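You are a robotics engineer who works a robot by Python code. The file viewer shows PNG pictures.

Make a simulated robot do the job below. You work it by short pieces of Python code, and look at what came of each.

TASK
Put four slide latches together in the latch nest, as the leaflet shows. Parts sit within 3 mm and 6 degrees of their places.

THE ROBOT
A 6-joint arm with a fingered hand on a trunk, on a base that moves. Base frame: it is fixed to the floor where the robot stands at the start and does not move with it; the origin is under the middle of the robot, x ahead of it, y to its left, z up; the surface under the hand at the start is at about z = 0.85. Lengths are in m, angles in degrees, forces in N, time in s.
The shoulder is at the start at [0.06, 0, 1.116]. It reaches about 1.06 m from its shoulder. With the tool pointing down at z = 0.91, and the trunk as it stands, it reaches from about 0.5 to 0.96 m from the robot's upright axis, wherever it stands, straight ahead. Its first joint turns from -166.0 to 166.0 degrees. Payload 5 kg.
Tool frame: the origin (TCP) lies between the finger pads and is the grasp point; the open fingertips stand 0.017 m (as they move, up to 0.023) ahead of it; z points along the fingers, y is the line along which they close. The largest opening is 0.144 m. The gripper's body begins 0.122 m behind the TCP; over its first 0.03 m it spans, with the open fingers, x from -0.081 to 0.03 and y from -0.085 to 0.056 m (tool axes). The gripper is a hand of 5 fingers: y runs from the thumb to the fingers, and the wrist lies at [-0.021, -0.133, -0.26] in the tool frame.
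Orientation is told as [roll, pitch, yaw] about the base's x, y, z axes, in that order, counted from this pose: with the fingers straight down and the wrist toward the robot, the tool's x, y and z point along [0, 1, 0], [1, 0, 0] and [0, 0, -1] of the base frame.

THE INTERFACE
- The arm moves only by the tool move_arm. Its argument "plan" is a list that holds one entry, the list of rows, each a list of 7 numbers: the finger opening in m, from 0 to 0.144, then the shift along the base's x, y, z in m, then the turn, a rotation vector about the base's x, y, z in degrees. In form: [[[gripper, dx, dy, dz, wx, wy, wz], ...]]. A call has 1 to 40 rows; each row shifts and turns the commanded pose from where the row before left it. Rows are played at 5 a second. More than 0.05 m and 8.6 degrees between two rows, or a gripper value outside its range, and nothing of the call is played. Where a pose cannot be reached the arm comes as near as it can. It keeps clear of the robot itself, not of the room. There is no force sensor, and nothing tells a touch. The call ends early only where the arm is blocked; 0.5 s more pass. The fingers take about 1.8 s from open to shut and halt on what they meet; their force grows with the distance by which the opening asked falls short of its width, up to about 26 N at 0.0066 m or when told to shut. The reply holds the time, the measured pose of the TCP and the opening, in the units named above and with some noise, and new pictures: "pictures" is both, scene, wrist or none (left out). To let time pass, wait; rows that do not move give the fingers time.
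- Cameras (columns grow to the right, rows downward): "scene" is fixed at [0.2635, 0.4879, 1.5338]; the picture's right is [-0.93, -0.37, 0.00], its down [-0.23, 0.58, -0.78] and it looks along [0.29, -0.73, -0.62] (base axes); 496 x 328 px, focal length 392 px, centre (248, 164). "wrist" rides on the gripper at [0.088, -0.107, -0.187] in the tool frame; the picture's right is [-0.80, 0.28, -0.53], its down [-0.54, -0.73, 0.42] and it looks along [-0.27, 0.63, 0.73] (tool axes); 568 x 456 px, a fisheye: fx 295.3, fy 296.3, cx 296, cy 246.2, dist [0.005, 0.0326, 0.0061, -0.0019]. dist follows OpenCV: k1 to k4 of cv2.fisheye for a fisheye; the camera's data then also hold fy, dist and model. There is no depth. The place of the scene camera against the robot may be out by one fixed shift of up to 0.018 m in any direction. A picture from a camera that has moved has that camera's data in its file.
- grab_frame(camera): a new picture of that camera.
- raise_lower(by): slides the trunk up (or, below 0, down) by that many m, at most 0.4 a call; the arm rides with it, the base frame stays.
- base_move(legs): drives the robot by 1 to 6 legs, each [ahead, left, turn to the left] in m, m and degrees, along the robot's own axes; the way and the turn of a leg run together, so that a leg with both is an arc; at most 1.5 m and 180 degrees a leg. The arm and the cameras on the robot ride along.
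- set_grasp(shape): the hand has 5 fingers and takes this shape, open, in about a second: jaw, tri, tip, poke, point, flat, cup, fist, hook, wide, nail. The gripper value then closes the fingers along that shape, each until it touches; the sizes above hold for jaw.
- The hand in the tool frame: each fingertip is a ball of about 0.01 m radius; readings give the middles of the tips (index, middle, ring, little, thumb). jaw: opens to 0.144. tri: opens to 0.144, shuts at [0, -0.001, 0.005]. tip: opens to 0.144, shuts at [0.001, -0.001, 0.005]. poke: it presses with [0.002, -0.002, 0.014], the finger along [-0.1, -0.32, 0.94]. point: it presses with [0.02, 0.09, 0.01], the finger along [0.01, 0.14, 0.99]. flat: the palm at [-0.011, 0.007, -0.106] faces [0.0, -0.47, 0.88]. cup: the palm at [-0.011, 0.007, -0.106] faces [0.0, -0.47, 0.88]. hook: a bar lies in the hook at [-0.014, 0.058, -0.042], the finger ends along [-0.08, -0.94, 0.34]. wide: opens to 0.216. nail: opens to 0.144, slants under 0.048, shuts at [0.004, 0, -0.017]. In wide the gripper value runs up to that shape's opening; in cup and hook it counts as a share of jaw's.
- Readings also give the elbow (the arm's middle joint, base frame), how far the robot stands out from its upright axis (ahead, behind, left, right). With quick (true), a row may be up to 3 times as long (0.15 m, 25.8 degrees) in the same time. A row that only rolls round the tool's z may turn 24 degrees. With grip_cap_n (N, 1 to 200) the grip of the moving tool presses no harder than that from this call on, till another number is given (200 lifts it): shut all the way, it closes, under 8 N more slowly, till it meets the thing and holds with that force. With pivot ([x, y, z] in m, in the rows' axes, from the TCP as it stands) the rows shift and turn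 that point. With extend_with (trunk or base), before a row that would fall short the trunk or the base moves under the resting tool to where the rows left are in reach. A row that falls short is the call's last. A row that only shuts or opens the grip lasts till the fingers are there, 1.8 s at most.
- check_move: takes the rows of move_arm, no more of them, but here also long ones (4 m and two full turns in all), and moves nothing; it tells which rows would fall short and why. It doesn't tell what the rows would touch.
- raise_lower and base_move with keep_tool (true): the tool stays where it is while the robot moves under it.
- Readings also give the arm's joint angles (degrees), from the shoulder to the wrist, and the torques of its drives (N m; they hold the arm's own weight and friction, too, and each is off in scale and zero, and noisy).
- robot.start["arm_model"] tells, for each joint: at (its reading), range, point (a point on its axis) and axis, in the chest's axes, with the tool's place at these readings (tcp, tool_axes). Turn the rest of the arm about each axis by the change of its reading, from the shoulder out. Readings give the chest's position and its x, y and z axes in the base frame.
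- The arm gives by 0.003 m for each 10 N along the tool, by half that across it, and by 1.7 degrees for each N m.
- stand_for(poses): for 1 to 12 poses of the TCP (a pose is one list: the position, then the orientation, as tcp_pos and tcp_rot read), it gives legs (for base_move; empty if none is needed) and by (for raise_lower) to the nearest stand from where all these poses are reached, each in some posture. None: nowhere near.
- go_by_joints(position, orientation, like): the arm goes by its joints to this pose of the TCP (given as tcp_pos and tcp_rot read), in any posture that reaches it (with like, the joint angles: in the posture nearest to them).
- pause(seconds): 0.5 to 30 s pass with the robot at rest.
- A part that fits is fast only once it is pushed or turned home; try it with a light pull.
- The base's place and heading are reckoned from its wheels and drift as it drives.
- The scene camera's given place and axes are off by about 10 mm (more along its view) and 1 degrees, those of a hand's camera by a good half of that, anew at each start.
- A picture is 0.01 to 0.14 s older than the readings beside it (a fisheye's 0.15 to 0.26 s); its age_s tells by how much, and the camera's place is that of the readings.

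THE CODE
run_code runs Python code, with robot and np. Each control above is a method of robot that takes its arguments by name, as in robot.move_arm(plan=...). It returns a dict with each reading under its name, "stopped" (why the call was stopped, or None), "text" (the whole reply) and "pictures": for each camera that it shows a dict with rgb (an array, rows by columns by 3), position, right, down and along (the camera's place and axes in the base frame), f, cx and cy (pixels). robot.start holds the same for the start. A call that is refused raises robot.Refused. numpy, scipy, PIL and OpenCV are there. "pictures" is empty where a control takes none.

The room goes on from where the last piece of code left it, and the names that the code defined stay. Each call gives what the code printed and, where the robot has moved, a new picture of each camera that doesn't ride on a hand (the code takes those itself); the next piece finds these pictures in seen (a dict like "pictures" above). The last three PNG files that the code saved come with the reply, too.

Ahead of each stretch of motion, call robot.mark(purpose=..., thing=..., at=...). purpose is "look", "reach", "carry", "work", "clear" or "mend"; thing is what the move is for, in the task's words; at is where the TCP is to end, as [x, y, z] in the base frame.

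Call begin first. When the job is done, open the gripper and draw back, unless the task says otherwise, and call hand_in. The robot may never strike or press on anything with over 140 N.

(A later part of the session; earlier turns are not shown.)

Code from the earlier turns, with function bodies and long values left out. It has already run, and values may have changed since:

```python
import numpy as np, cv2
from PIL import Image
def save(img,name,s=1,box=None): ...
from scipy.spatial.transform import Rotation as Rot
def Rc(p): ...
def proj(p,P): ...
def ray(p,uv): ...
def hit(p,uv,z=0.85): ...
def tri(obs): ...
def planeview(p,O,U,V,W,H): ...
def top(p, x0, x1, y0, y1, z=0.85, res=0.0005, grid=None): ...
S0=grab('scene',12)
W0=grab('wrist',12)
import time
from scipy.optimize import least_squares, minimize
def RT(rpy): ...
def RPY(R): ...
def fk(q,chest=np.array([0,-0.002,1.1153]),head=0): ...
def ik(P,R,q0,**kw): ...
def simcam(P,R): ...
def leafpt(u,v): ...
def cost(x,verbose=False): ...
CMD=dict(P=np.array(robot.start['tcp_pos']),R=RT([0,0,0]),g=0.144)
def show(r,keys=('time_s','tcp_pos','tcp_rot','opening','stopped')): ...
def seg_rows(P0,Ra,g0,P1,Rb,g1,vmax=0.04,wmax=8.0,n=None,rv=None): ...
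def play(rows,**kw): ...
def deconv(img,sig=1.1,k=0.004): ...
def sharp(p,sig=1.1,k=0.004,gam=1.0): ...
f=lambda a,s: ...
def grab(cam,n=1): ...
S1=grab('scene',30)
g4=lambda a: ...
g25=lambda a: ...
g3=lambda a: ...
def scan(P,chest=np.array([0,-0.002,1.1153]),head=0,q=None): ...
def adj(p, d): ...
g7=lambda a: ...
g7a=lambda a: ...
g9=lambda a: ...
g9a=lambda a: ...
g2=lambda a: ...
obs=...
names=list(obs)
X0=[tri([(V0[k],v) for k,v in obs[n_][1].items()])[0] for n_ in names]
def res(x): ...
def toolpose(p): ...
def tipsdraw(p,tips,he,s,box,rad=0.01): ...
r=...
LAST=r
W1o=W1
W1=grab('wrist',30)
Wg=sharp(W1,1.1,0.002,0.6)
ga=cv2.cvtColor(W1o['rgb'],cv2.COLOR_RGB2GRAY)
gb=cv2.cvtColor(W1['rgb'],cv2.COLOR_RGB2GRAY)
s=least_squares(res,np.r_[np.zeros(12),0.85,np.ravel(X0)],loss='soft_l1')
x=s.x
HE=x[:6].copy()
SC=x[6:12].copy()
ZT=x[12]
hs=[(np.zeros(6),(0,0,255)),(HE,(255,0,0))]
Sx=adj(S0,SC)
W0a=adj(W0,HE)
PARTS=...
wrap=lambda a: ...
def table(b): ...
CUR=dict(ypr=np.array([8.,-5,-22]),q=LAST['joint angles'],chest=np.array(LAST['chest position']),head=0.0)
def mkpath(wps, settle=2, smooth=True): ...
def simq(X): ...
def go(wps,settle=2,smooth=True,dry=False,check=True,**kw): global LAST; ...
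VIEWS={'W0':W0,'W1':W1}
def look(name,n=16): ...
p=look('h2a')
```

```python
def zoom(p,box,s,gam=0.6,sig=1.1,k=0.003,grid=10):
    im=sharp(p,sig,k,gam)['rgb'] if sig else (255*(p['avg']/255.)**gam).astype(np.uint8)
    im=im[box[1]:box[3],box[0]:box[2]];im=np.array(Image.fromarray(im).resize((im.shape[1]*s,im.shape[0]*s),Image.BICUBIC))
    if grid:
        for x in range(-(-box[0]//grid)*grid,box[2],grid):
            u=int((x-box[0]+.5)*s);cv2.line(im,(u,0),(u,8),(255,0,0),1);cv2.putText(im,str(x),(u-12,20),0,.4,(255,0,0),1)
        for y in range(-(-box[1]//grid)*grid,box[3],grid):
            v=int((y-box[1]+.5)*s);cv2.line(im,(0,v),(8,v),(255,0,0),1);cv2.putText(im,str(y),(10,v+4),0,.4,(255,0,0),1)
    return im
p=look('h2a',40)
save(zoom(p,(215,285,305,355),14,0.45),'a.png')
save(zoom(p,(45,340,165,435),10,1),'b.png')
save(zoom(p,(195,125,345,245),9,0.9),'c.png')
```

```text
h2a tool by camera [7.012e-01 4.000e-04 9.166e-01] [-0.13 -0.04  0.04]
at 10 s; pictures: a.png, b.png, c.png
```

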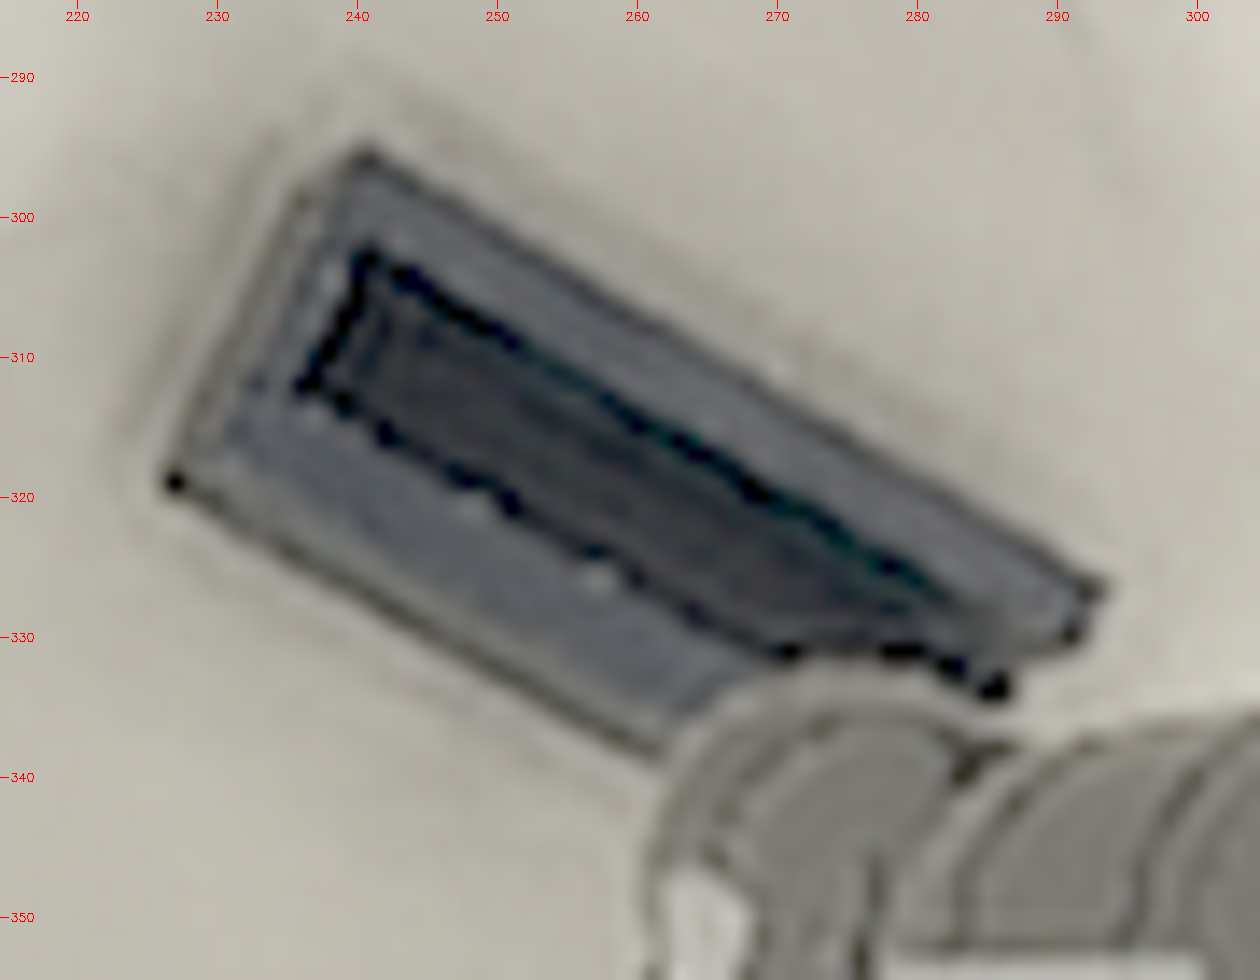

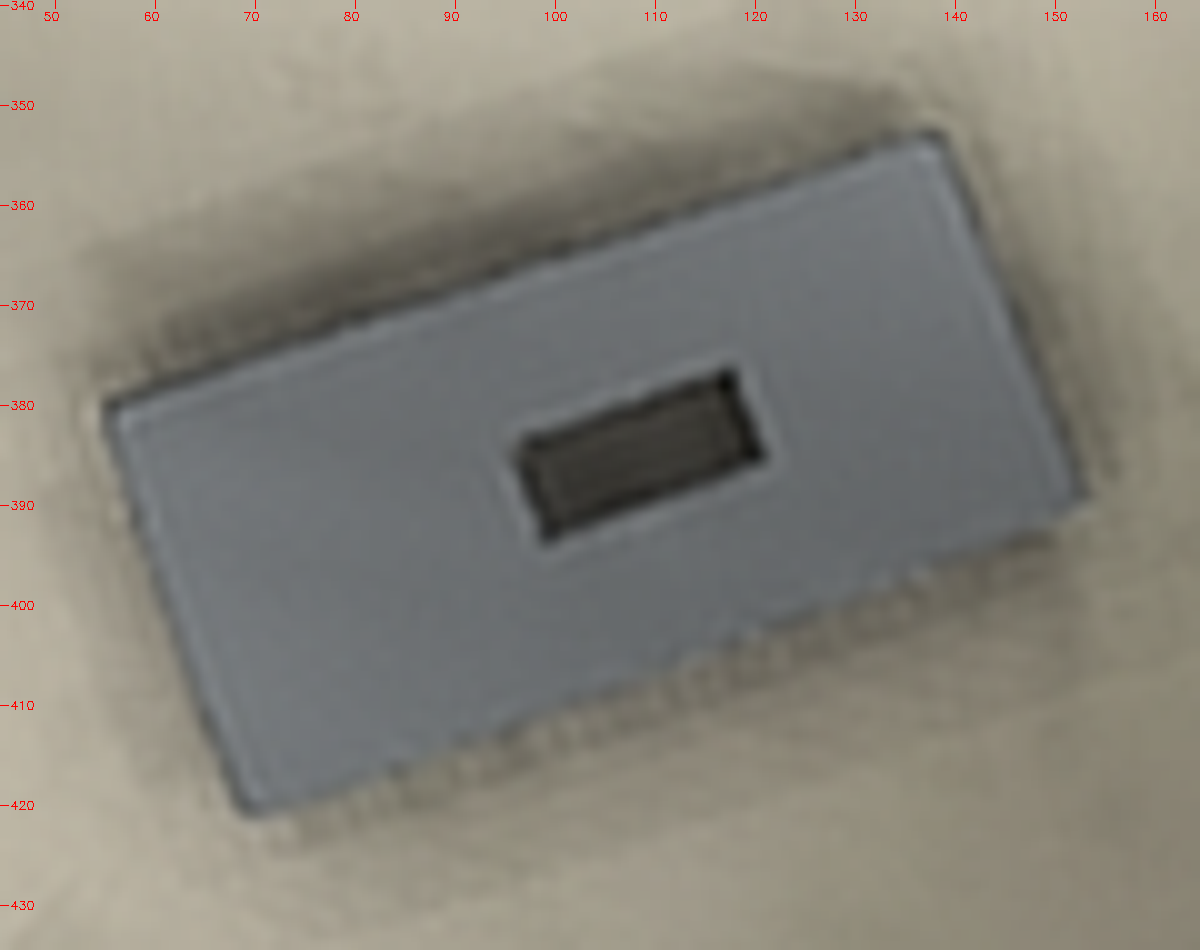

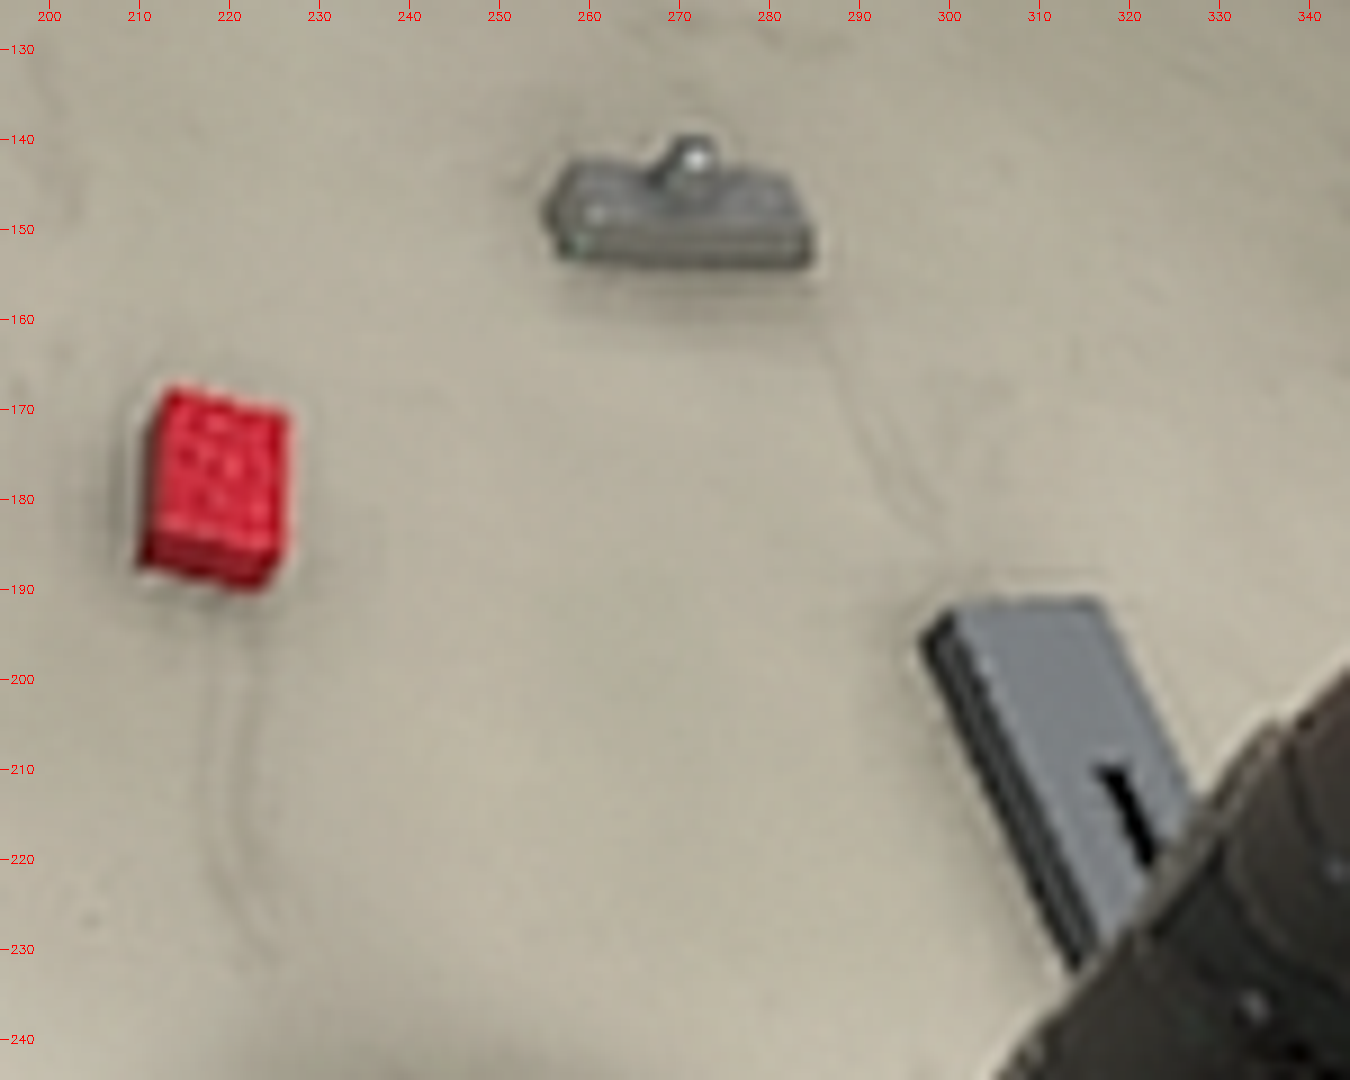

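```python
lib=r'''
import numpy as np, cv2
from scipy.spatial.transform import Rotation as Rot
SS=4
def box(x0,x1,y0,y1,z0,z1,mat,cuts=()):
    N=[(1,0,0),(-1,0,0),(0,1,0),(0,-1,0),(0,0,1),(0,0,-1)];d=[x1,-x0,y1,-y0,z1,-z0]
    for n,e in cuts: N.append(n);d.append(e)
    return dict(N=np.array(N,np.float32),d=np.array(d,np.float32),mat=mat,V=np.array([(x,y,z) for x in(x0,x1) for y in(y0,y1) for z in(z0,z1)]),E=(x0,x1,y0,y1,z0,z1))
def place(solids,t,R):
    # solids in mm, t in m
    return [dict(N=s['N']@R.T,d=s['d']*1e-3+(s['N']@R.T)@t,mat=s['mat'],V=s['V']*1e-3@R.T+t) for s in solids]
def Rz(a): return Rot.from_euler('z',a,degrees=True).as_matrix()
class Term:
    def __init__(s,view,camf,modelf,mask=None,margin=5,w=1.0,name='',ign=(),bgstep=10):
        s.view=view;s.camf=camf;s.modelf=modelf;s.mask=mask;s.margin=margin;s.w=w;s.name=name;s.ign=ign;s.bgstep=bgstep;s.roi=None
    def setup(s,Q):
        cam=s.camf(Q);sol=[a for a in s.modelf(Q) if a['mat'] not in s.ign and not a['mat'].startswith('_')];uv=proj(cam,np.concatenate([a['V'] for a in sol]))
        H,W=s.view['avg'].shape[:2];m=s.margin+6
        x0,y0=np.maximum(np.floor(uv.min(0))-m,0).astype(int);x1,y1=np.minimum(np.ceil(uv.max(0))+m,[W,H]).astype(int)
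        s.ok=x1-x0>8 and y1-y0>8
        if not s.ok:return
        if s.roi!=(x0,y0,x1,y1):
            s.roi=(x0,y0,x1,y1)
            u,v=np.meshgrid(x0-.5+(np.arange((x1-x0)*SS)+.5)/SS,y0-.5+(np.arange((y1-y0)*SS)+.5)/SS)
            rs=np.random.RandomState(0);u=u+(rs.rand(*u.shape)-.5)/SS;v=v+(rs.rand(*u.shape)-.5)/SS
            c=dict(cam);c.update(right=np.array([1.,0,0]),down=np.array([0,1.,0]),along=np.array([0,0,1.]))
            s.rays=ray(c,np.stack([u,v],-1)).astype(np.float32)
        s.labs={}
    def render(s,Q):
        cam=s.camf(Q);M=Rc(cam);o=cam['position'];x0,y0,x1,y1=s.roi
        lab=np.zeros(s.rays.shape[:2],np.int16);dep=np.full(lab.shape,9,np.float32)
        for a in s.modelf(Q):
            V=a['V'];uv=proj(cam,np.r_[V,((V[:,None]+V[None])/2).reshape(-1,3)])
            u0,v0=np.maximum((uv.min(0)-[x0,y0]-1)*SS,0).astype(int);u1,v1=np.maximum((uv.max(0)-[x0,y0]+2)*SS,0).astype(int)
            r=s.rays[v0:v1,u0:u1]
            if r.size==0:continue
            Nc=(a['N']@M.T).astype(np.float32);e=(a['d']-a['N']@o).astype(np.float32)
            tin=np.zeros(r.shape[:2],np.float32);tout=np.full_like(tin,9);fi=np.zeros(tin.shape,np.int16)
            for k in range(len(e)):
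                den=r@Nc[k]
                with np.errstate(divide='ignore',invalid='ignore'): t=e[k]/den
                if e[k]<0:
                    t=np.where(den<0,t,99);m=t>tin;tin=np.where(m,t,tin);fi[m]=s.labs.setdefault((a['mat'],min(k,a.get('kmax',99))),len(s.labs)+1)
                else: tout=np.minimum(tout,np.where(den>0,t,9))
            m=(tin<tout)&(tin<dep[v0:v1,u0:u1]-1e-6);dep[v0:v1,u0:u1][m]=tin[m];lab[v0:v1,u0:u1][m]=fi[m]
        return lab
    def blur(s,im,sig):
        im=cv2.resize(im,(im.shape[1]//SS,im.shape[0]//SS),interpolation=cv2.INTER_AREA);return cv2.GaussianBlur(im,(0,0),sig)
    def lin(s,Q,free,steps,jac=True):
        s.setup(Q)
        if not s.ok:return None
        class Rec(dict):
            def __getitem__(z,k): used.add(k);return dict.__getitem__(z,k)
        used=set();lab=s.render(Rec(Q));x0,y0,x1,y1=s.roi;h,w=y1-y0,x1-x0
        fish=s.view.get('model')=='fisheye';sig=Q['sigW' if fish else 'sigS'];used.add('sigW' if fish else 'sigS')
        I=255*(s.view['avg'][y0:y1,x0:x1]/255.)**Q['gam']
        inv={v:k for k,v in s.labs.items()};ids=[0]+[i for i in np.unique(lab) if i>0]
        cov={i:s.blur((lab==i).astype(np.float32),sig) for i in ids}
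        isbg=lambda i:i==0 or inv[i][0].startswith('_')
        fg=sum([cov[i] for i in ids if not isbg(i) and inv[i][0] not in s.ign],np.zeros((h,w),np.float32))
        W=cv2.dilate((fg>0.5).astype(np.uint8),cv2.getStructuringElement(cv2.MORPH_ELLIPSE,(2*s.margin+1,)*2))>0
        W&=sum([cov[i] for i in ids if i>0 and inv[i][0] in s.ign],np.zeros((h,w),np.float32))<0.04
        if s.mask is not None: W&=~s.mask[y0:y1,x0:x1]
        W[:2]=W[-2:]=False;W[:,:2]=W[:,-2:]=False
        if W.sum()<30:return None
        v,u=np.nonzero(W);cols=[];own=[];mods=[];reg=[]
        def add(i,f,r): cols.append(cov[i][W]*f);own.append(i);mods.append(f);reg.append(r)
        for i in ids:
            c=cov[i][W]
            if c.sum()<0.3:continue
            add(i,np.ones(len(u),np.float32),0.02)
            if c.sum()>15:
                mu=(c*u).sum()/c.sum();mv=(c*v).sum()/c.sum();add(i,(u-mu)/30,0.5);add(i,(v-mv)/30,0.5)
            if (isbg(i) and c.sum()>60) or c.sum()>1200:
                g=s.bgstep if isbg(i) else 25
                for gu in range(0,w+g,g):
                    for gv in range(0,h+g,g):
                        f=np.maximum(0,1-abs(u-gu)/g)*np.maximum(0,1-abs(v-gv)/g)
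                        if (f*c).sum()>1.5:add(i,f,0.7)
        B=np.array(cols,np.float64).T;mean=I[W].mean(0);y=I[W]-mean;wt=np.ones(len(u));Rg=np.diag(np.array(reg)**2)
        for it in range(3):
            Bw=B*wt[:,None];A=np.linalg.inv(Bw.T@B+Rg);c=A@(Bw.T@y);r=y-B@c;wt=1/(1+(r**2).mean(1)/s.rob**2)
        s.W=W;s.res=np.zeros((h,w,3));s.res[W]=r;s.rms=np.sqrt((r**2).mean());s.lab=lab;s.I=I;s.n=len(u)
        s.cost=np.log1p((r**2).mean(1)/s.rob**2).mean()
        if not jac:return True
        colimg={}
        for i,f,cc in zip(own,mods,c): colimg[i]=colimg.get(i,0)+f[:,None]*cc
        def diff(la,lb):
            m=la!=lb;out=np.zeros((len(u),3))
            for i in np.union1d(la[m],lb[m]):
                if i in colimg: out+=s.blur((la==i).astype(np.float32)-(lb==i),sig)[W][:,None]*colimg[i]
            return out
        names=[k for k in free if k in used];J=[]
        for k in names:
            if k.startswith('sig'):
                D=sum((s.blur((lab==i).astype(np.float32),sig+.05)-cov[i])[W][:,None]*colimg[i] for i in colimg)/.05
            else:
                a=dict(Q);a[k]+=steps[k];b=dict(Q);b[k]-=steps[k];D=diff(s.render(a),s.render(b))/(2*steps[k])
            D=D-B@(A@(Bw.T@D));J.append((D*np.sqrt(wt)[:,None]).ravel())
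        sc=s.w/(max(np.sqrt((wt[:,None]*r**2).mean()),2.5)*6)
        return names,np.array(J).reshape(len(names),-1).T*sc,(r*np.sqrt(wt)[:,None]).ravel()*sc
    rob=10.0
    def pic(s,z=8,gam=0.6):
        x0,y0,x1,y1=s.roi;im=(255*(np.clip(deconv(s.view['avg'],1.1,0.004) if s.view.get('model') else s.view['avg'],0,255)[y0:y1,x0:x1]/255.)**gam).astype(np.uint8)
        im=cv2.resize(im,None,fx=z,fy=z,interpolation=cv2.INTER_CUBIC);L=cv2.resize(cv2.medianBlur(s.lab.astype(np.uint8),3),(im.shape[1],im.shape[0]),interpolation=cv2.INTER_NEAREST)
        e=np.zeros(L.shape,bool);e[1:]|=L[1:]!=L[:-1];e[:,1:]|=L[:,1:]!=L[:,:-1];a=im.copy();a[e]=(0,255,0)
        rs=cv2.resize(np.clip(128+4*s.res,0,255).astype(np.uint8),(im.shape[1],im.shape[0]),interpolation=cv2.INTER_NEAREST)
        return np.hstack([im,a,rs])
def solve(terms,Q,free,iters=6,verbose=True,extra=None):
    # free: name -> (step, prior mean or None, prior sd)
    ks=list(free);steps={k:free[k][0] for k in ks};ix={k:i for i,k in enumerate(ks)};mu={k:(Q[k] if free[k][1] is None else free[k][1]) for k in ks}
    for it in range(iters):
        H=np.diag([1/free[k][2]**2 for k in ks]);g=np.array([(mu[k]-Q[k])/free[k][2]**2 for k in ks])
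        for t in terms:
            o=t.lin(Q,ks,steps)
            if o is None or not o[0]:continue
            i=[ix[k] for k in o[0]];H[np.ix_(i,i)]+=o[1].T@o[1];g[i]+=o[1].T@o[2]
        if extra:
            r0=extra(Q);J=np.array([(extra({**Q,k:Q[k]+steps[k]*.1})-r0)/(steps[k]*.1) for k in ks]).T;H+=J.T@J;g-=J.T@r0
        d=np.linalg.solve(H,g)
        for k,x in zip(ks,d):Q[k]+=x
        if max(abs(x)/steps[k] for k,x in zip(ks,d))<0.08:break
    sd=np.sqrt(np.diag(np.linalg.inv(H)))
    if verbose:
        print(' '.join('%s=%.2f(%.2f)'%(k,Q[k],e) for k,e in zip(ks,sd)));print('it',it+1,'rms',[(t.name,round(float(getattr(t,'rms',-1)),1)) for t in terms])
    return dict(zip(ks,sd))
def mosaic(ims,W=1700):
    rows=[];cur=[]
    for im in ims:
        if im.shape[1]>W: im=cv2.resize(im,None,fx=W/im.shape[1],fy=W/im.shape[1],interpolation=cv2.INTER_AREA)
        if sum(i.shape[1] for i in cur)+im.shape[1]>W: rows.append(cur);cur=[]
        cur.append(im)
    rows.append(cur);out=[]
    for r in rows:
        h=max(i.shape[0] for i in r);a=np.zeros((h,W,3),np.uint8);x=0
        for i in r:a[:i.shape[0],x:x+i.shape[1]]=i;x+=i.shape[1]
        out.append(a)
    return np.vstack(out)
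'''
open('fitlib.py','w').write(lib);exec(lib)
Q=dict(sigW=1.2,sigS=0.5,gam=1.0,zt=ZT*1000,tx=0.,ty=0.)
for i in range(6): Q['he%d'%i]=HE[i]*1000;Q['sc%d'%i]=SC[i]*1000
def camf(name):
    p=VIEWS[name]
    if p.get('model'):
        for i in range(6):Q.setdefault(name+'.%d'%i,0.)
        return lambda Q:adj(p,np.array([Q['he%d'%i]+Q[name+'.%d'%i] for i in range(6)])*1e-3)
    return lambda Q:adj(p,np.array([Q['sc%d'%i] for i in range(6)])*1e-3)
VIEWS['S0']=S0;VIEWS['S1']=S1
Q.update(hL=66.,hW=26.,hH=14.,hC=13.,hB=4.,hF=3.,cL=73.,cW=33.,cH=10.,cS0=-5.,cS1=14.,cSW=8.,cT=2.5,cN=14.,bL=50.,bW=12.,bH=10.,bP=-6.,bPW=5.,bPH=10.,bC=4.,kL=24.,kW=18.,kH=10.)
def mH(Q):
    L,W,H,C,B,F=[Q[k] for k in('hL','hW','hH','hC','hB','hF')]
    return [box(-L/2,L/2,C/2,W/2,0,H,'hl'),box(-L/2,L/2,-W/2,-C/2,0,H,'hr'),box(-L/2,-L/2+B,-C/2,C/2,0,H,'hb'),box(-L/2+B,L/2,-C/2,C/2,0,F,'hf')]
def mC(Q):
    L,W,H,a,b,s,T=[Q[k] for k in('cL','cW','cH','cS0','cS1','cSW','cT')]
    return [box(-L/2,L/2,s/2,W/2,H-T,H,'c'),box(-L/2,L/2,-W/2,-s/2,H-T,H,'c'),box(-L/2,a,-s/2,s/2,H-T,H,'c'),box(b,L/2,-s/2,s/2,H-T,H,'c'),
      box(-L/2,L/2,W/2-T,W/2,0,H-T,'c'),box(-L/2,L/2,-W/2,-W/2+T,0,H-T,'c'),box(-L/2,-L/2+T,-W/2,W/2,0,H-T,'c'),box(-L/2+T,L/2-8,-W/2+T,W/2-T,0,0.1,'cin')]
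def mB(Q):
    L,W,H,P,w,h,C=[Q[k] for k in('bL','bW','bH','bP','bPW','bPH','bC')]
    return [box(-L/2,L/2,-W/2,W/2,0,H,'b',[((.7071,0,.7071),(L/2+H-C)*.7071)]),box(P-w/2,P+w/2,-w/2,w/2,H,H+h,'bp')]
def mK(Q): return [box(-Q['kL']/2,Q['kL']/2,-Q['kW']/2,Q['kW']/2,0,Q['kH'],'k')]
MOD=dict(H=mH,C=mC,B=mB,K=mK)
def ztab(Q,x,y): return Q['zt']+Q['tx']*(x-600)*1e-3+Q['ty']*(y+200)*1e-3
def ontable(nm):
    def f(Q):
        x,y=Q[nm+'x'],Q[nm+'y'];return place(MOD[nm[0]](Q),np.array([x,y,ztab(Q,x,y)])*1e-3,Rz(Q[nm+'a']))
    return f
for k,(x,y,a) in PARTS.items(): Q[k+'x']=x*1000.;Q[k+'y']=y*1000.;Q[k+'a']=float(a)
def fpose(nm,sd=20): return {nm+'x':(.3,None,sd),nm+'y':(.3,None,sd),nm+'a':(.7,None,20)}
def handmask(p,grow=3):
    m=np.zeros((456,568),np.uint8)
    cv2.fillPoly(m,[np.array([(568,250),(480,205),(420,168),(392,160),(375,165),(366,178),(345,235),(330,262),(321,292),(322,300),(314,325),(311,338),(305,372),(320,384),(338,389),(352,385),(436,320),(470,388),(500,417),(533,428),(535,456),(568,456)],np.int32)],1)
    rd=p.get('read',robot.start);P,R=toolpose(p);c=adj(p,np.array([Q['he%d'%i] for i in range(6)])*1e-3)
    for j,(base,r0,r1) in {0:((372,205),12,22),4:((322,360),14,24)}.items():
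        uv=proj(c,P+R@np.array(rd['fingertips'][j]))
        for t in np.linspace(0,1,20):cv2.circle(m,tuple(np.round(uv+(np.array(base)-uv)*t).astype(int).tolist()),int(r0+(r1-r0)*t),1,-1)
        if j==4: cv2.circle(m,tuple(np.round(uv+[7,14]).astype(int).tolist()),11,1,-1)
    if rd['shape']=='jaw': cv2.fillPoly(m,[np.array([(295,225),(335,185),(375,165),(400,260),(340,265),(315,250)],np.int32)],1)
    m=cv2.dilate(m,np.ones((2*grow+1,)*2,np.uint8));v,u=np.mgrid[:456,:568]
    return (m>0)|(np.hypot(u-296,v-246)>335)
def T(view,modelf,name=None,**kw):
    p=VIEWS[view];kw.setdefault('mask',handmask(p) if p.get('model') else None)
    return Term(p,camf(view),modelf,name=view+':'+(name or ''),**kw)
t0=time.time()
ts=[T('h2a',ontable('C1'),'C1')]
for gam in(1.0,2.2):
    Q['gam']=gam
    solve(ts,Q,{**fpose('C1'),**{k:(.3,None,3) for k in('cL','cW','cS0','cS1','cSW')},'sigW':(.05,None,1)},iters=12)
print(time.time()-t0);Q['gam']=1.0
ts[0].lin(Q,[],{},False);save(ts[0].pic(5),'a.png')
im=p['rgb'].copy();im[handmask(p)]//=2;save(im,'b.png',1.5)
```

```text
C1x=585.32(0.10) C1y=94.66(0.09) C1a=-40.99(0.17) cL=70.47(0.25) cW=31.17(0.16) cS0=-5.99(0.40) cS1=13.04(0.14) cSW=7.96(0.13) sigW=0.84(0.05)
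it 12 rms [('h2a:C1', 2.2)]
C1x=585.25(0.12) C1y=94.59(0.11) C1a=-41.15(0.23) cL=70.51(0.28) cW=31.25(0.21) cS0=-5.76(0.33) cS1=13.21(0.20) cSW=8.17(0.26) sigW=0.86(0.08)
it 12 rms [('h2a:C1', 1.8)]
16.481863021850586
at 10 s; pictures: a.png, b.png
```

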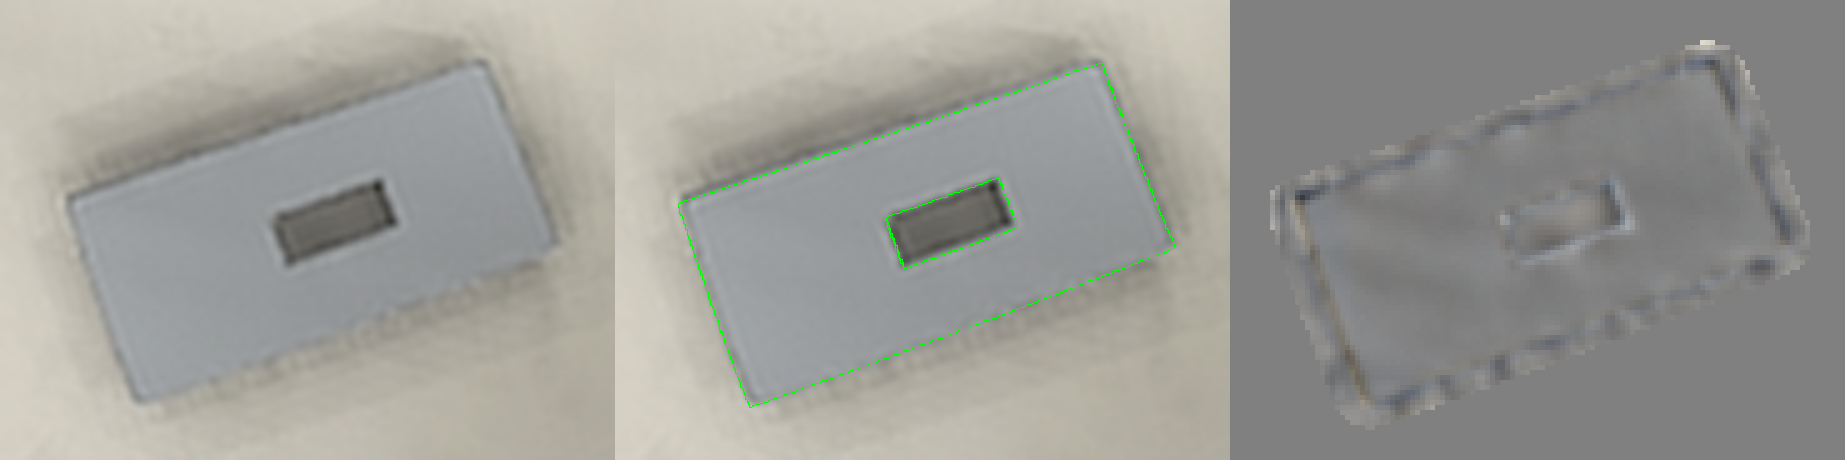

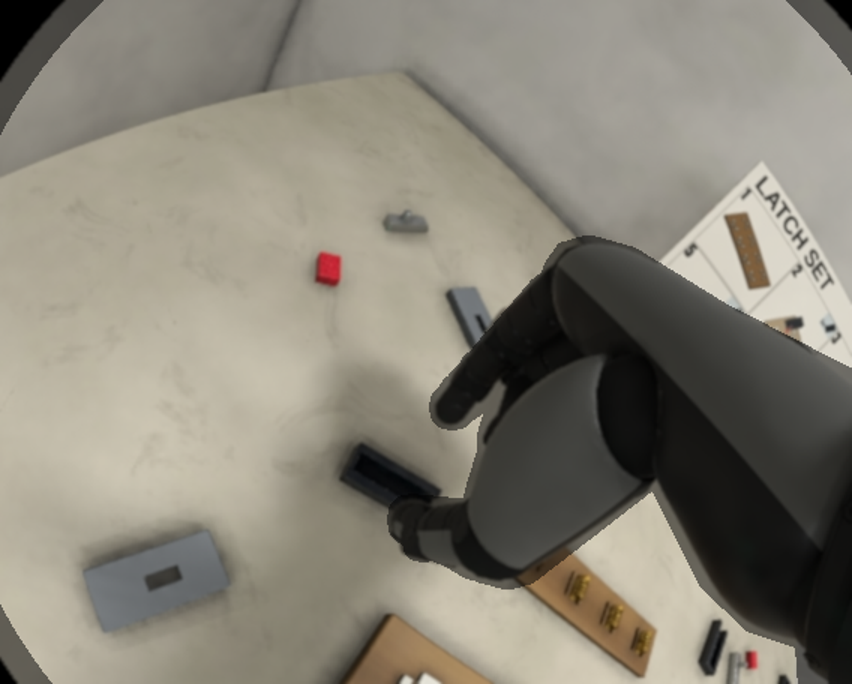

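```python
def partview(p,x,y,a,z,hx,hy,res=0.2,sh=True,gam=0.8,tick=10):
    # picture's right = part +y... part +x points down the picture
    c=dict(p)
    if sh and p.get('model'): c['rgb']=sharp(p,1.0,0.003,gam)['rgb']
    R=Rz(a);O=np.array([x,y,z])*1e-3+R@np.array([-hx,-hy,0])*1e-3
    im=planeview(c,O,R[:,1]*res*1e-3,R[:,0]*res*1e-3,int(2*hy/res),int(2*hx/res)).copy()
    for t in np.arange(-(hy//tick)*tick,hy,tick):
        u=int((t+hy)/res);cv2.line(im,(u,0),(u,8),(255,0,0),1);cv2.putText(im,'%d'%t,(u-12,20),0,.4,(255,0,0),1)
    for t in np.arange(-(hx//tick)*tick,hx,tick):
        v=int((t+hx)/res);cv2.line(im,(0,v),(8,v),(255,0,0),1);cv2.putText(im,'%d'%t,(10,v+4),0,.4,(255,0,0),1)
    return im
nc=(np.array([0.6273,-0.0308])+[0.5122,-0.0007]+np.array([0.4374,-0.2912])+[0.551,-0.3193])/4*1000
print(nc)
save(np.vstack([partview(camf('W0')(Q),*nc,165.4,860,70,160),partview(camf('S1')(Q),*nc,165.4,860,70,160)]),'a.png')
rc=(np.array([0.7365,-0.1107])+[0.6881,-0.0983]+np.array([0.6385,-0.2913])+[0.6853,-0.3033])/4*1000;print(rc)
save(np.vstack([partview(camf(v)(Q),*rc,165.4,856,32,110,res=0.14) for v in('W1','h2a')]),'b.png')
```

```text
[ 531.975 -160.5  ]
[ 687.1 -200.9]
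at 10 s; pictures: a.png, b.png
```

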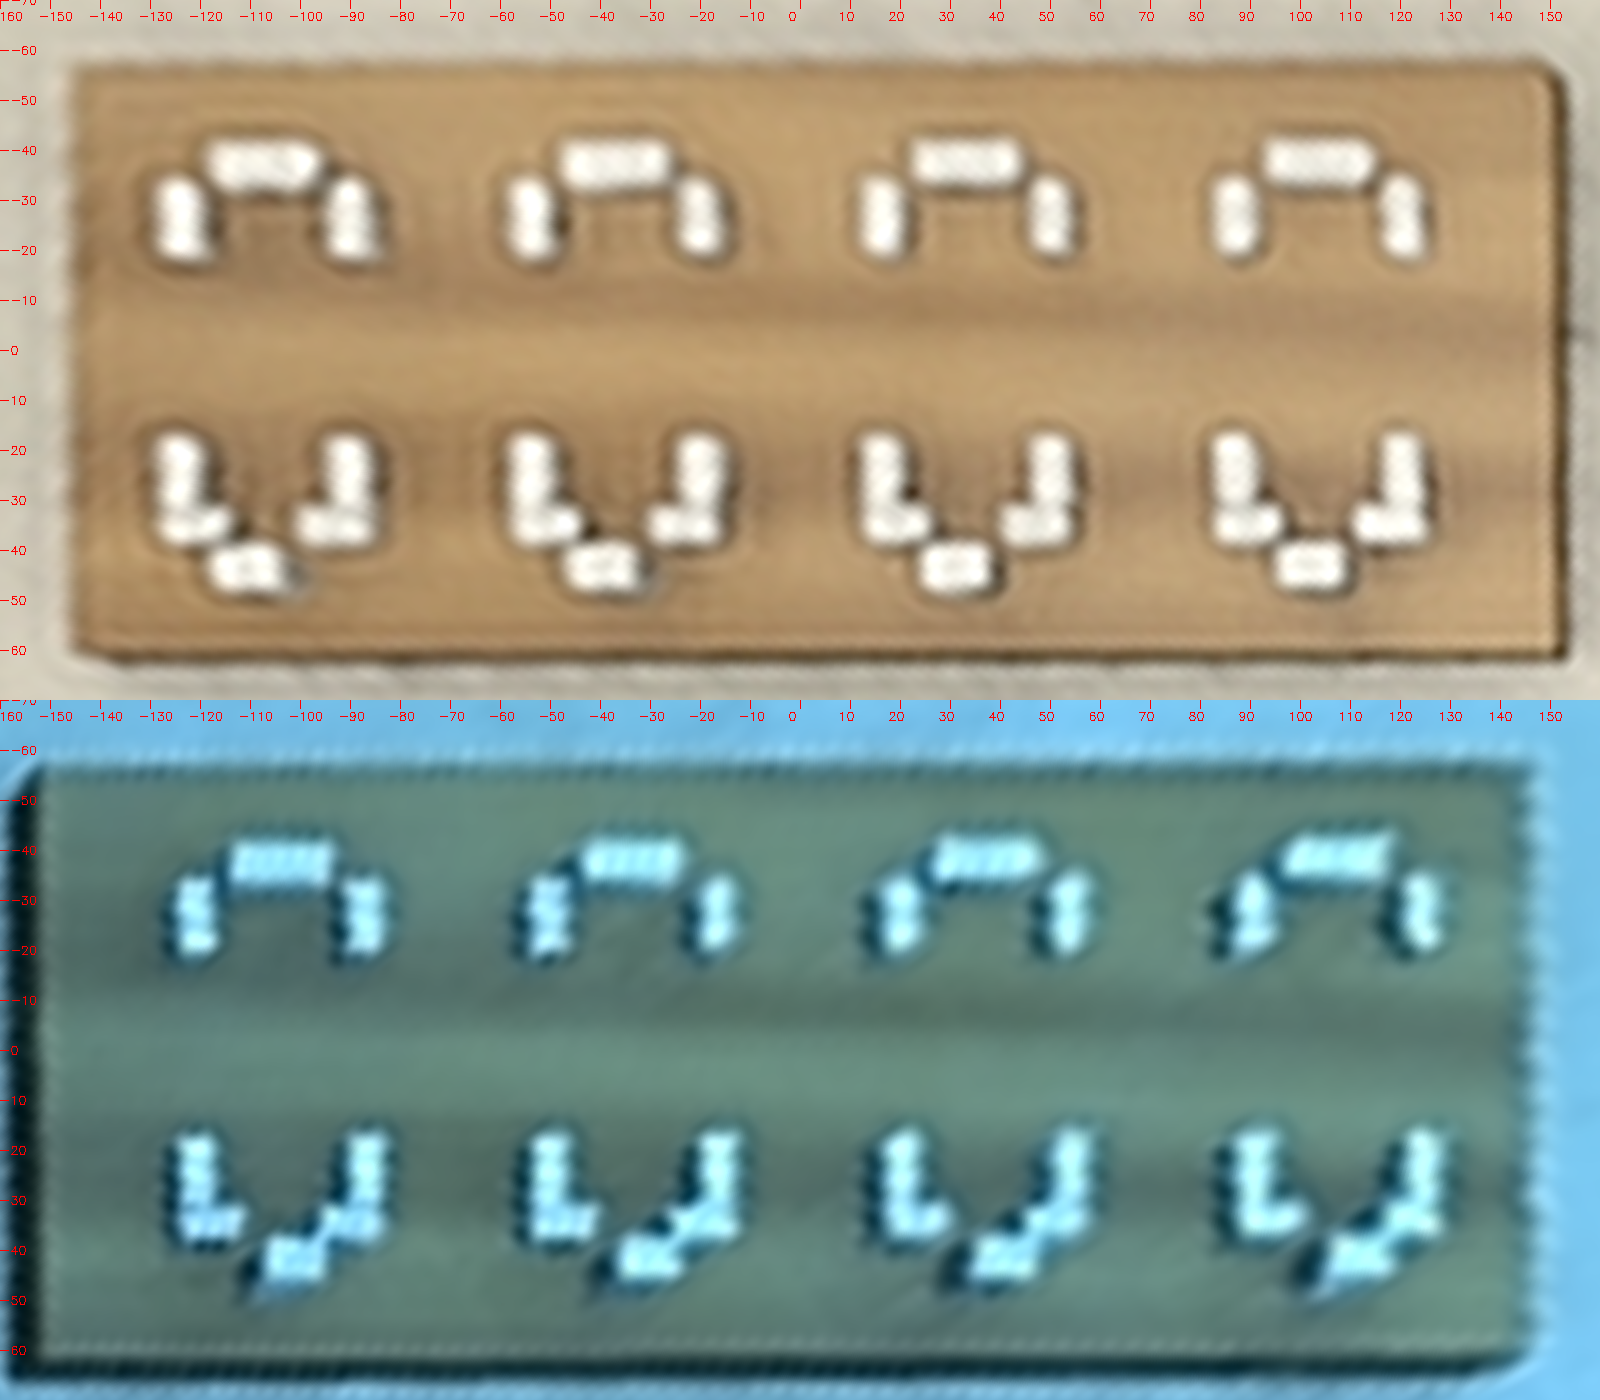

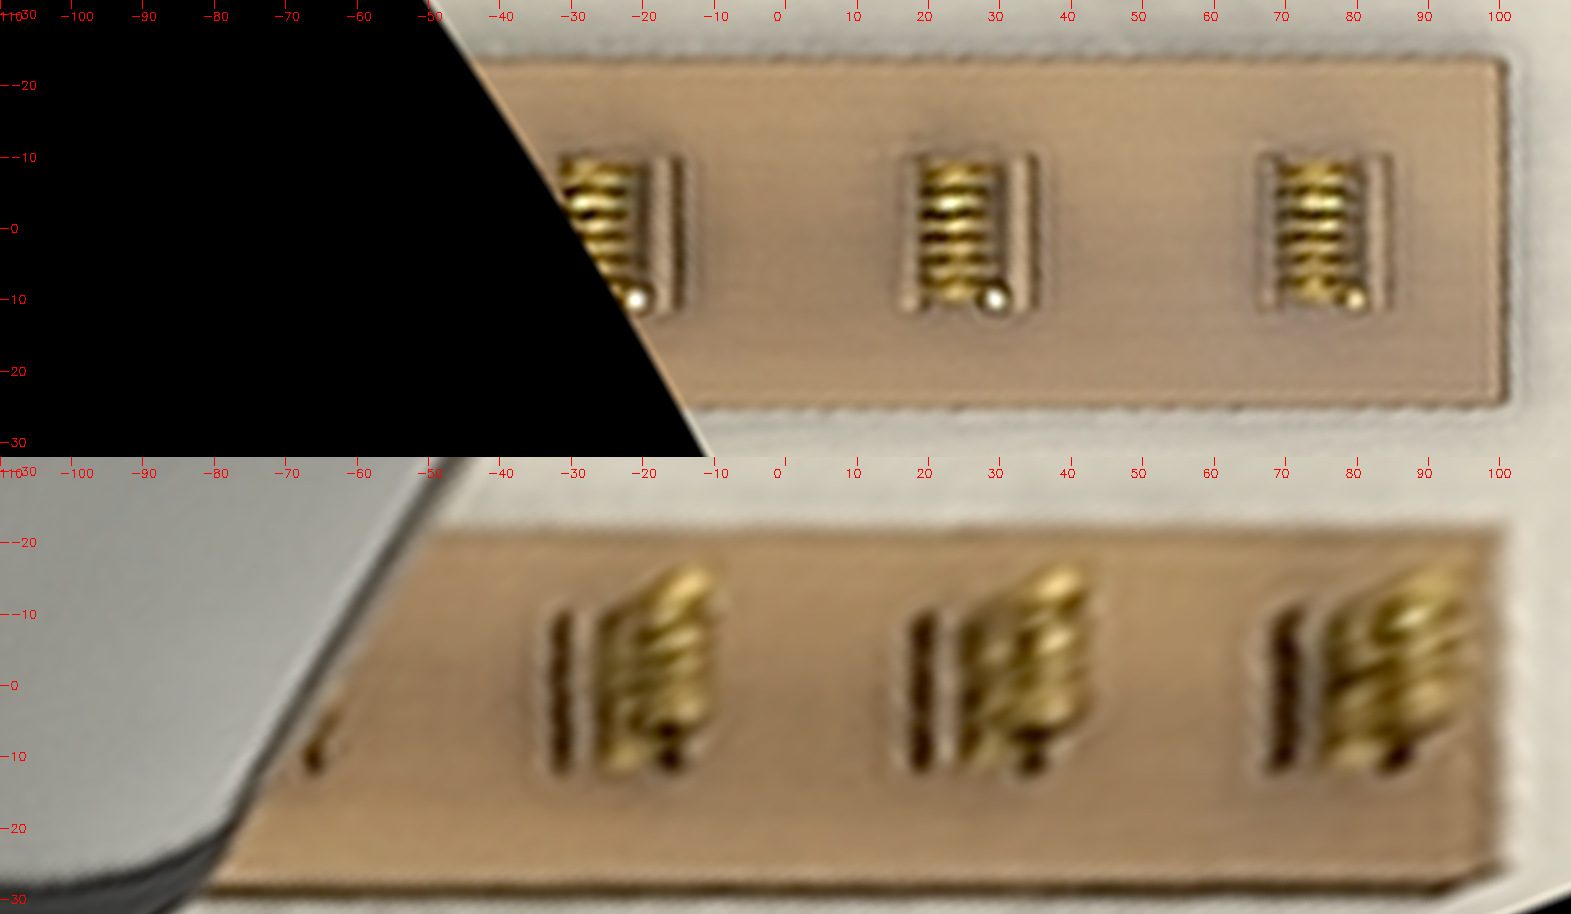

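```python
Q.update(Nx=nc[0],Ny=nc[1],Na=165.4,nT=9.,nH=4.,nH2=10.,nA=32.6,nB=13.6,nt=6.,nS=40.,nSt=7.,nSw=6.,nbw=10.,nbt=8.,ns0=19.,nf=7.,Rx=rc[0],Ry=rc[1],Ra=165.4,rT=6.,rH=2.,rG=6.,sD=10.,sL=20.,sigW=1.05,sigS=0.5)
STY=[-105,-35,35,105]
def mN(Q,board='_nb',st=(0,1,2,3)):
    T_,H,A,B,t=[Q[k] for k in('nT','nH','nA','nB','nt')];s0=Q['ns0']
    o=[box(-60,60,-150,150,0,T_,board)]
    for i in st:
        y=STY[i]
        o+=[box(-A-Q['nbt'],-A,y-Q['nbw'],y+Q['nbw'],T_,T_+H,'w'),box(Q['nS'],Q['nS']+Q['nSt'],y-Q['nSw'],y+Q['nSw'],T_,T_+Q['nH2'],'w2')]
        for sg in(1,-1):
            a,b=sorted([y+sg*B,y+sg*(B+t)]);c,d=sorted([y+sg*Q['nf'],y+sg*(B+t)])
            o+=[box(-A,-s0,a,b,T_,T_+H,'w'),box(s0-1,A,a,b,T_,T_+H,'w'),box(A,A+5,c,d,T_,T_+H,'w')]
    return o
def cyl(L,D,mat,n=12):
    return box(-L/2,L/2,-D/2,D/2,0,D,mat,[((0,np.cos(a),np.sin(a)),D/2+D/2*np.sin(a)) for a in np.arange(n)*2*np.pi/n if abs(np.sin(2*a))>1e-6])
def shift(sol,d):
    d=np.array(d,float);return [dict(s,d=s['d']+s['N']@d,V=s['V']+d) for s in sol]
def mR(Q,springs=(0,1,2,3),smat='x'):
    o=[box(-25,25,-100,100,0,Q['rT'],'r')]
    for i,y in enumerate((-75,-25,25,75)):
        g=Q['rG'];o+=[box(-10,10,y+g,y+g+3,Q['rT'],Q['rT']+Q['rH'],'rr'),box(-10,10,y-g-3,y-g,Q['rT'],Q['rT']+Q['rH'],'rr')]
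        if i in springs:o+=shift([cyl(Q['sL'],Q['sD'],smat,8)],(0,y,Q['rT']))
    return o
MOD['N']=lambda Q:mN(Q,'nb');MOD['R']=lambda Q:mR(Q,smat='s')
MOD['S']=lambda Q:[cyl(Q['sL'],Q['sD'],'s',8)]
def fview(v,a=0.7,b=1.7): return {v+'.%d'%i:((.3,0,a) if i<3 else(1.,0,b)) for i in range(6)}
FHE={'he%d'%i:((.3,0,4) if i<3 else(1.,0,8)) for i in range(6)};FSC={'sc%d'%i:((.6,0,15) if i<3 else(.6,0,17)) for i in range(6)}
sh=lambda ks,sd=2:{k:(.3,None,sd) for k in ks.split()}
TT={}
for nm,vs in dict(N=['W0','S0','h2a'],R=['W0','W1','h2a','S0'],H1=['W0','W1','S0'],H2=['W0','h2a','S0'],H3=['W1','S0'],C1=['W0','h2a','S0'],C2=['W0','h2a','S0'],K3=['W0','h2a','S0'],K2=['W0','S0']).items():
    for v in vs: TT[v,nm]=T(v,ontable(nm),nm,margin=4)
t0=time.time()
for nm in('H1','H2','H3','C2','K3','K2','N','R'):
    solve([t for k,t in TT.items() if k[1]==nm],Q,fpose(nm),iters=8)
print(time.time()-t0)
save(mosaic([TT[k].pic(4) for k in TT if k[1][0] in 'HCK']),'a.png')
```

```text
H1x=689.08(0.09) H1y=-430.49(0.10) H1a=-30.96(0.21)
it 8 rms [('W0:H1', 8.9), ('W1:H1', 5.7), ('S0:H1', 19.5)]
H2x=701.07(0.07) H2y=-2.69(0.12) H2a=-91.18(0.17)
it 8 rms [('W0:H2', 9.7), ('h2a:H2', 4.2), ('S0:H2', 23.8)]
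H3x=659.50(0.13) H3y=-705.30(0.23) H3a=-112.33(0.29)
it 8 rms [('W1:H3', 10.7), ('S0:H3', 22.5)]
C2x=872.60(0.15) C2y=-21.39(0.14) C2a=-133.67(0.23)
it 8 rms [('W0:C2', 8.0), ('h2a:C2', 7.3), ('S0:C2', 12.9)]
K3x=826.08(0.14) K3y=108.47(0.11) K3a=26.83(0.60)
it 6 rms [('W0:K3', 5.4), ('h2a:K3', 5.3), ('S0:K3', 14.7)]
K2x=425.41(0.20) K2y=-510.67(0.18) K2a=28.55(0.79)
it 8 rms [('W0:K2', 4.5), ('S0:K2', 16.2)]
Nx=533.30(0.05) Ny=-159.53(0.05) Na=165.61(0.03)
it 8 rms [('W0:N', 9.1), ('S0:N', 24.9), ('h2a:N', 14.2)]
Rx=687.21(0.04) Ry=-200.80(0.04) Ra=165.43(0.05)
it 3 rms [('W0:R', 5.0), ('W1:R', 5.7), ('h2a:R', 8.6), ('S0:R', 13.5)]
27.309391498565674
Traceback (most recent call last):
  File "code19", line 36, in <module>
    save(mosaic([TT[k].pic(4) for k in TT if k[1][0] in 'HCK']),'a.png')
                 ~~~~~~~~~^^^
TypeError: cannot unpack non-iterable NoneType object
at 10 s; pictures: none, as the robot has not moved
```

```python
if 'raw' not in S0: S0['raw']=S0['avg'];S0['avg']=cv2.GaussianBlur(S0['raw'],(0,0),0.75)
Q['sigS']=0.7
for k,t in TT.items():
    if k[0]=='S0':t.w=0.6
FR={}
for nm in('H1','H2','H3','C1','C2','K3','K2','N','R'):FR.update(fpose(nm))
FR.update(sh('hL hW hH hC hB hF cL cW cH cS0 cS1 cSW kL kW kH nT nH nH2 nA nB nt nS nSt nSw nbw nbt ns0 nf rT rH rG'))
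FR.update({'zt':(.3,848,8),'sigW':(.05,None,.3),'sigS':(.05,None,.3)});FR.update(FHE);FR.update(FSC)
for v in('W0','W1','h2a'):FR.update(fview(v))
t0=time.time();solve(list(TT.values()),Q,FR,iters=4);print(time.time()-t0)
save(mosaic([TT[k].pic(4) for k in TT if k[1][0] in 'HCK']),'a.png')
save(mosaic([TT[k].pic(3) for k in TT if k[1][0] in 'NR']),'b.png')
```

```text
H1x=689.89(0.16) H1y=-431.40(0.14) H1a=-30.43(0.16) H2x=701.96(0.13) H2y=-2.87(0.14) H2a=-90.67(0.15) H3x=660.36(0.29) H3y=-704.99(0.31) H3a=-113.18(0.20) C1x=586.18(0.13) C1y=95.11(0.12) C1a=-41.15(0.16) C2x=871.61(0.20) C2y=-20.56(0.17) C2a=-133.17(0.21) K3x=826.00(0.24) K3y=108.95(0.16) K3a=26.66(0.50) K2x=425.63(0.20) K2y=-510.53(0.21) K2a=29.42(0.80) Nx=532.24(0.10) Ny=-159.93(0.11) Na=165.59(0.04) Rx=686.64(0.11) Ry=-200.65(0.11) Ra=165.49(0.05) hL=63.62(0.14) hW=25.43(0.11) hH=11.01(0.18) hC=13.73(0.19) hB=3.00(0.26) hF=1.69(0.26) cL=69.99(0.19) cW=31.39(0.13) cH=9.87(0.13) cS0=-5.54(0.18) cS1=12.91(0.13) cSW=7.53(0.14) kL=23.24(0.21) kW=16.77(0.13) kH=8.71(0.24) nT=9.84(0.21) nH=4.57(0.21) nH2=9.17(0.28) nA=32.75(0.10) nB=13.14(0.10) nt=7.30(0.16) nS=41.58(0.24) nSt=7.53(0.42) nSw=6.23(0.18) nbw=10.56(0.16) nbt=7.36(0.19) ns0=19.00(0.14) nf=7.21(0.22) rT=5.80(0.13) rH=3.38(0.16) rG=6.75(0.07) zt=846.22(0.12) sigW=1.04(0.01) sigS=0.84(0.03) he0=3.60(0.41) he1=3.02(0.41) he2=-0.51(0.41) he3=5.80(1.00) he4=1.17(1.01) he5=-5.53(1.01) sc0=-18.48(0.58) sc1=14.04(0.49) sc2=-4.54(0.41) sc3=13.64(0.47) sc4=-5.53(0.58) sc5=2.52(0.36) W0.0=0.51(0.42) W0.1=0.24(0.42) W0.2=-0.80(0.42) W0.3=0.25(1.01) W0.4=-0.54(1.01) W0.5=0.47(1.00) W1.0=0.03(0.43) W1.1=0.03(0.42) W1.2=-0.24(0.42) W1.3=0.19(1.04) W1.4=-0.30(1.06) W1.5=0.33(1.05) h2a.0=-0.44(0.42) h2a.1=-0.18(0.42) h2a.2=1.03(0.42) h2a.3=-0.18(1.02) h2a.4=0.89(1.02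) h2a.5=-1.05(1.02)
it 4 rms [('W0:N', 7.3), ('S0:N', 8.5), ('h2a:N', 13.2), ('W0:R', 5.2), ('W1:R', 5.5), ('h2a:R', 5.9), ('S0:R', 5.5), ('W0:H1', 4.8), ('W1:H1', 3.5), ('S0:H1', 5.7), ('W0:H2', 3.7), ('h2a:H2', 2.4), ('S0:H2', 7.2), ('W1:H3', 5.8), ('S0:H3', 5.5), ('W0:C1', 4.1), ('h2a:C1', 2.3), ('S0:C1', 7.3), ('W0:C2', 8.0), ('h2a:C2', 7.1), ('S0:C2', 5.8), ('W0:K3', 4.7), ('h2a:K3', 3.2), ('S0:K3', 4.8), ('W0:K2', 3.4), ('S0:K2', 5.0)]
66.21232652664185
at 10 s; pictures: none, as the robot has not moved
```

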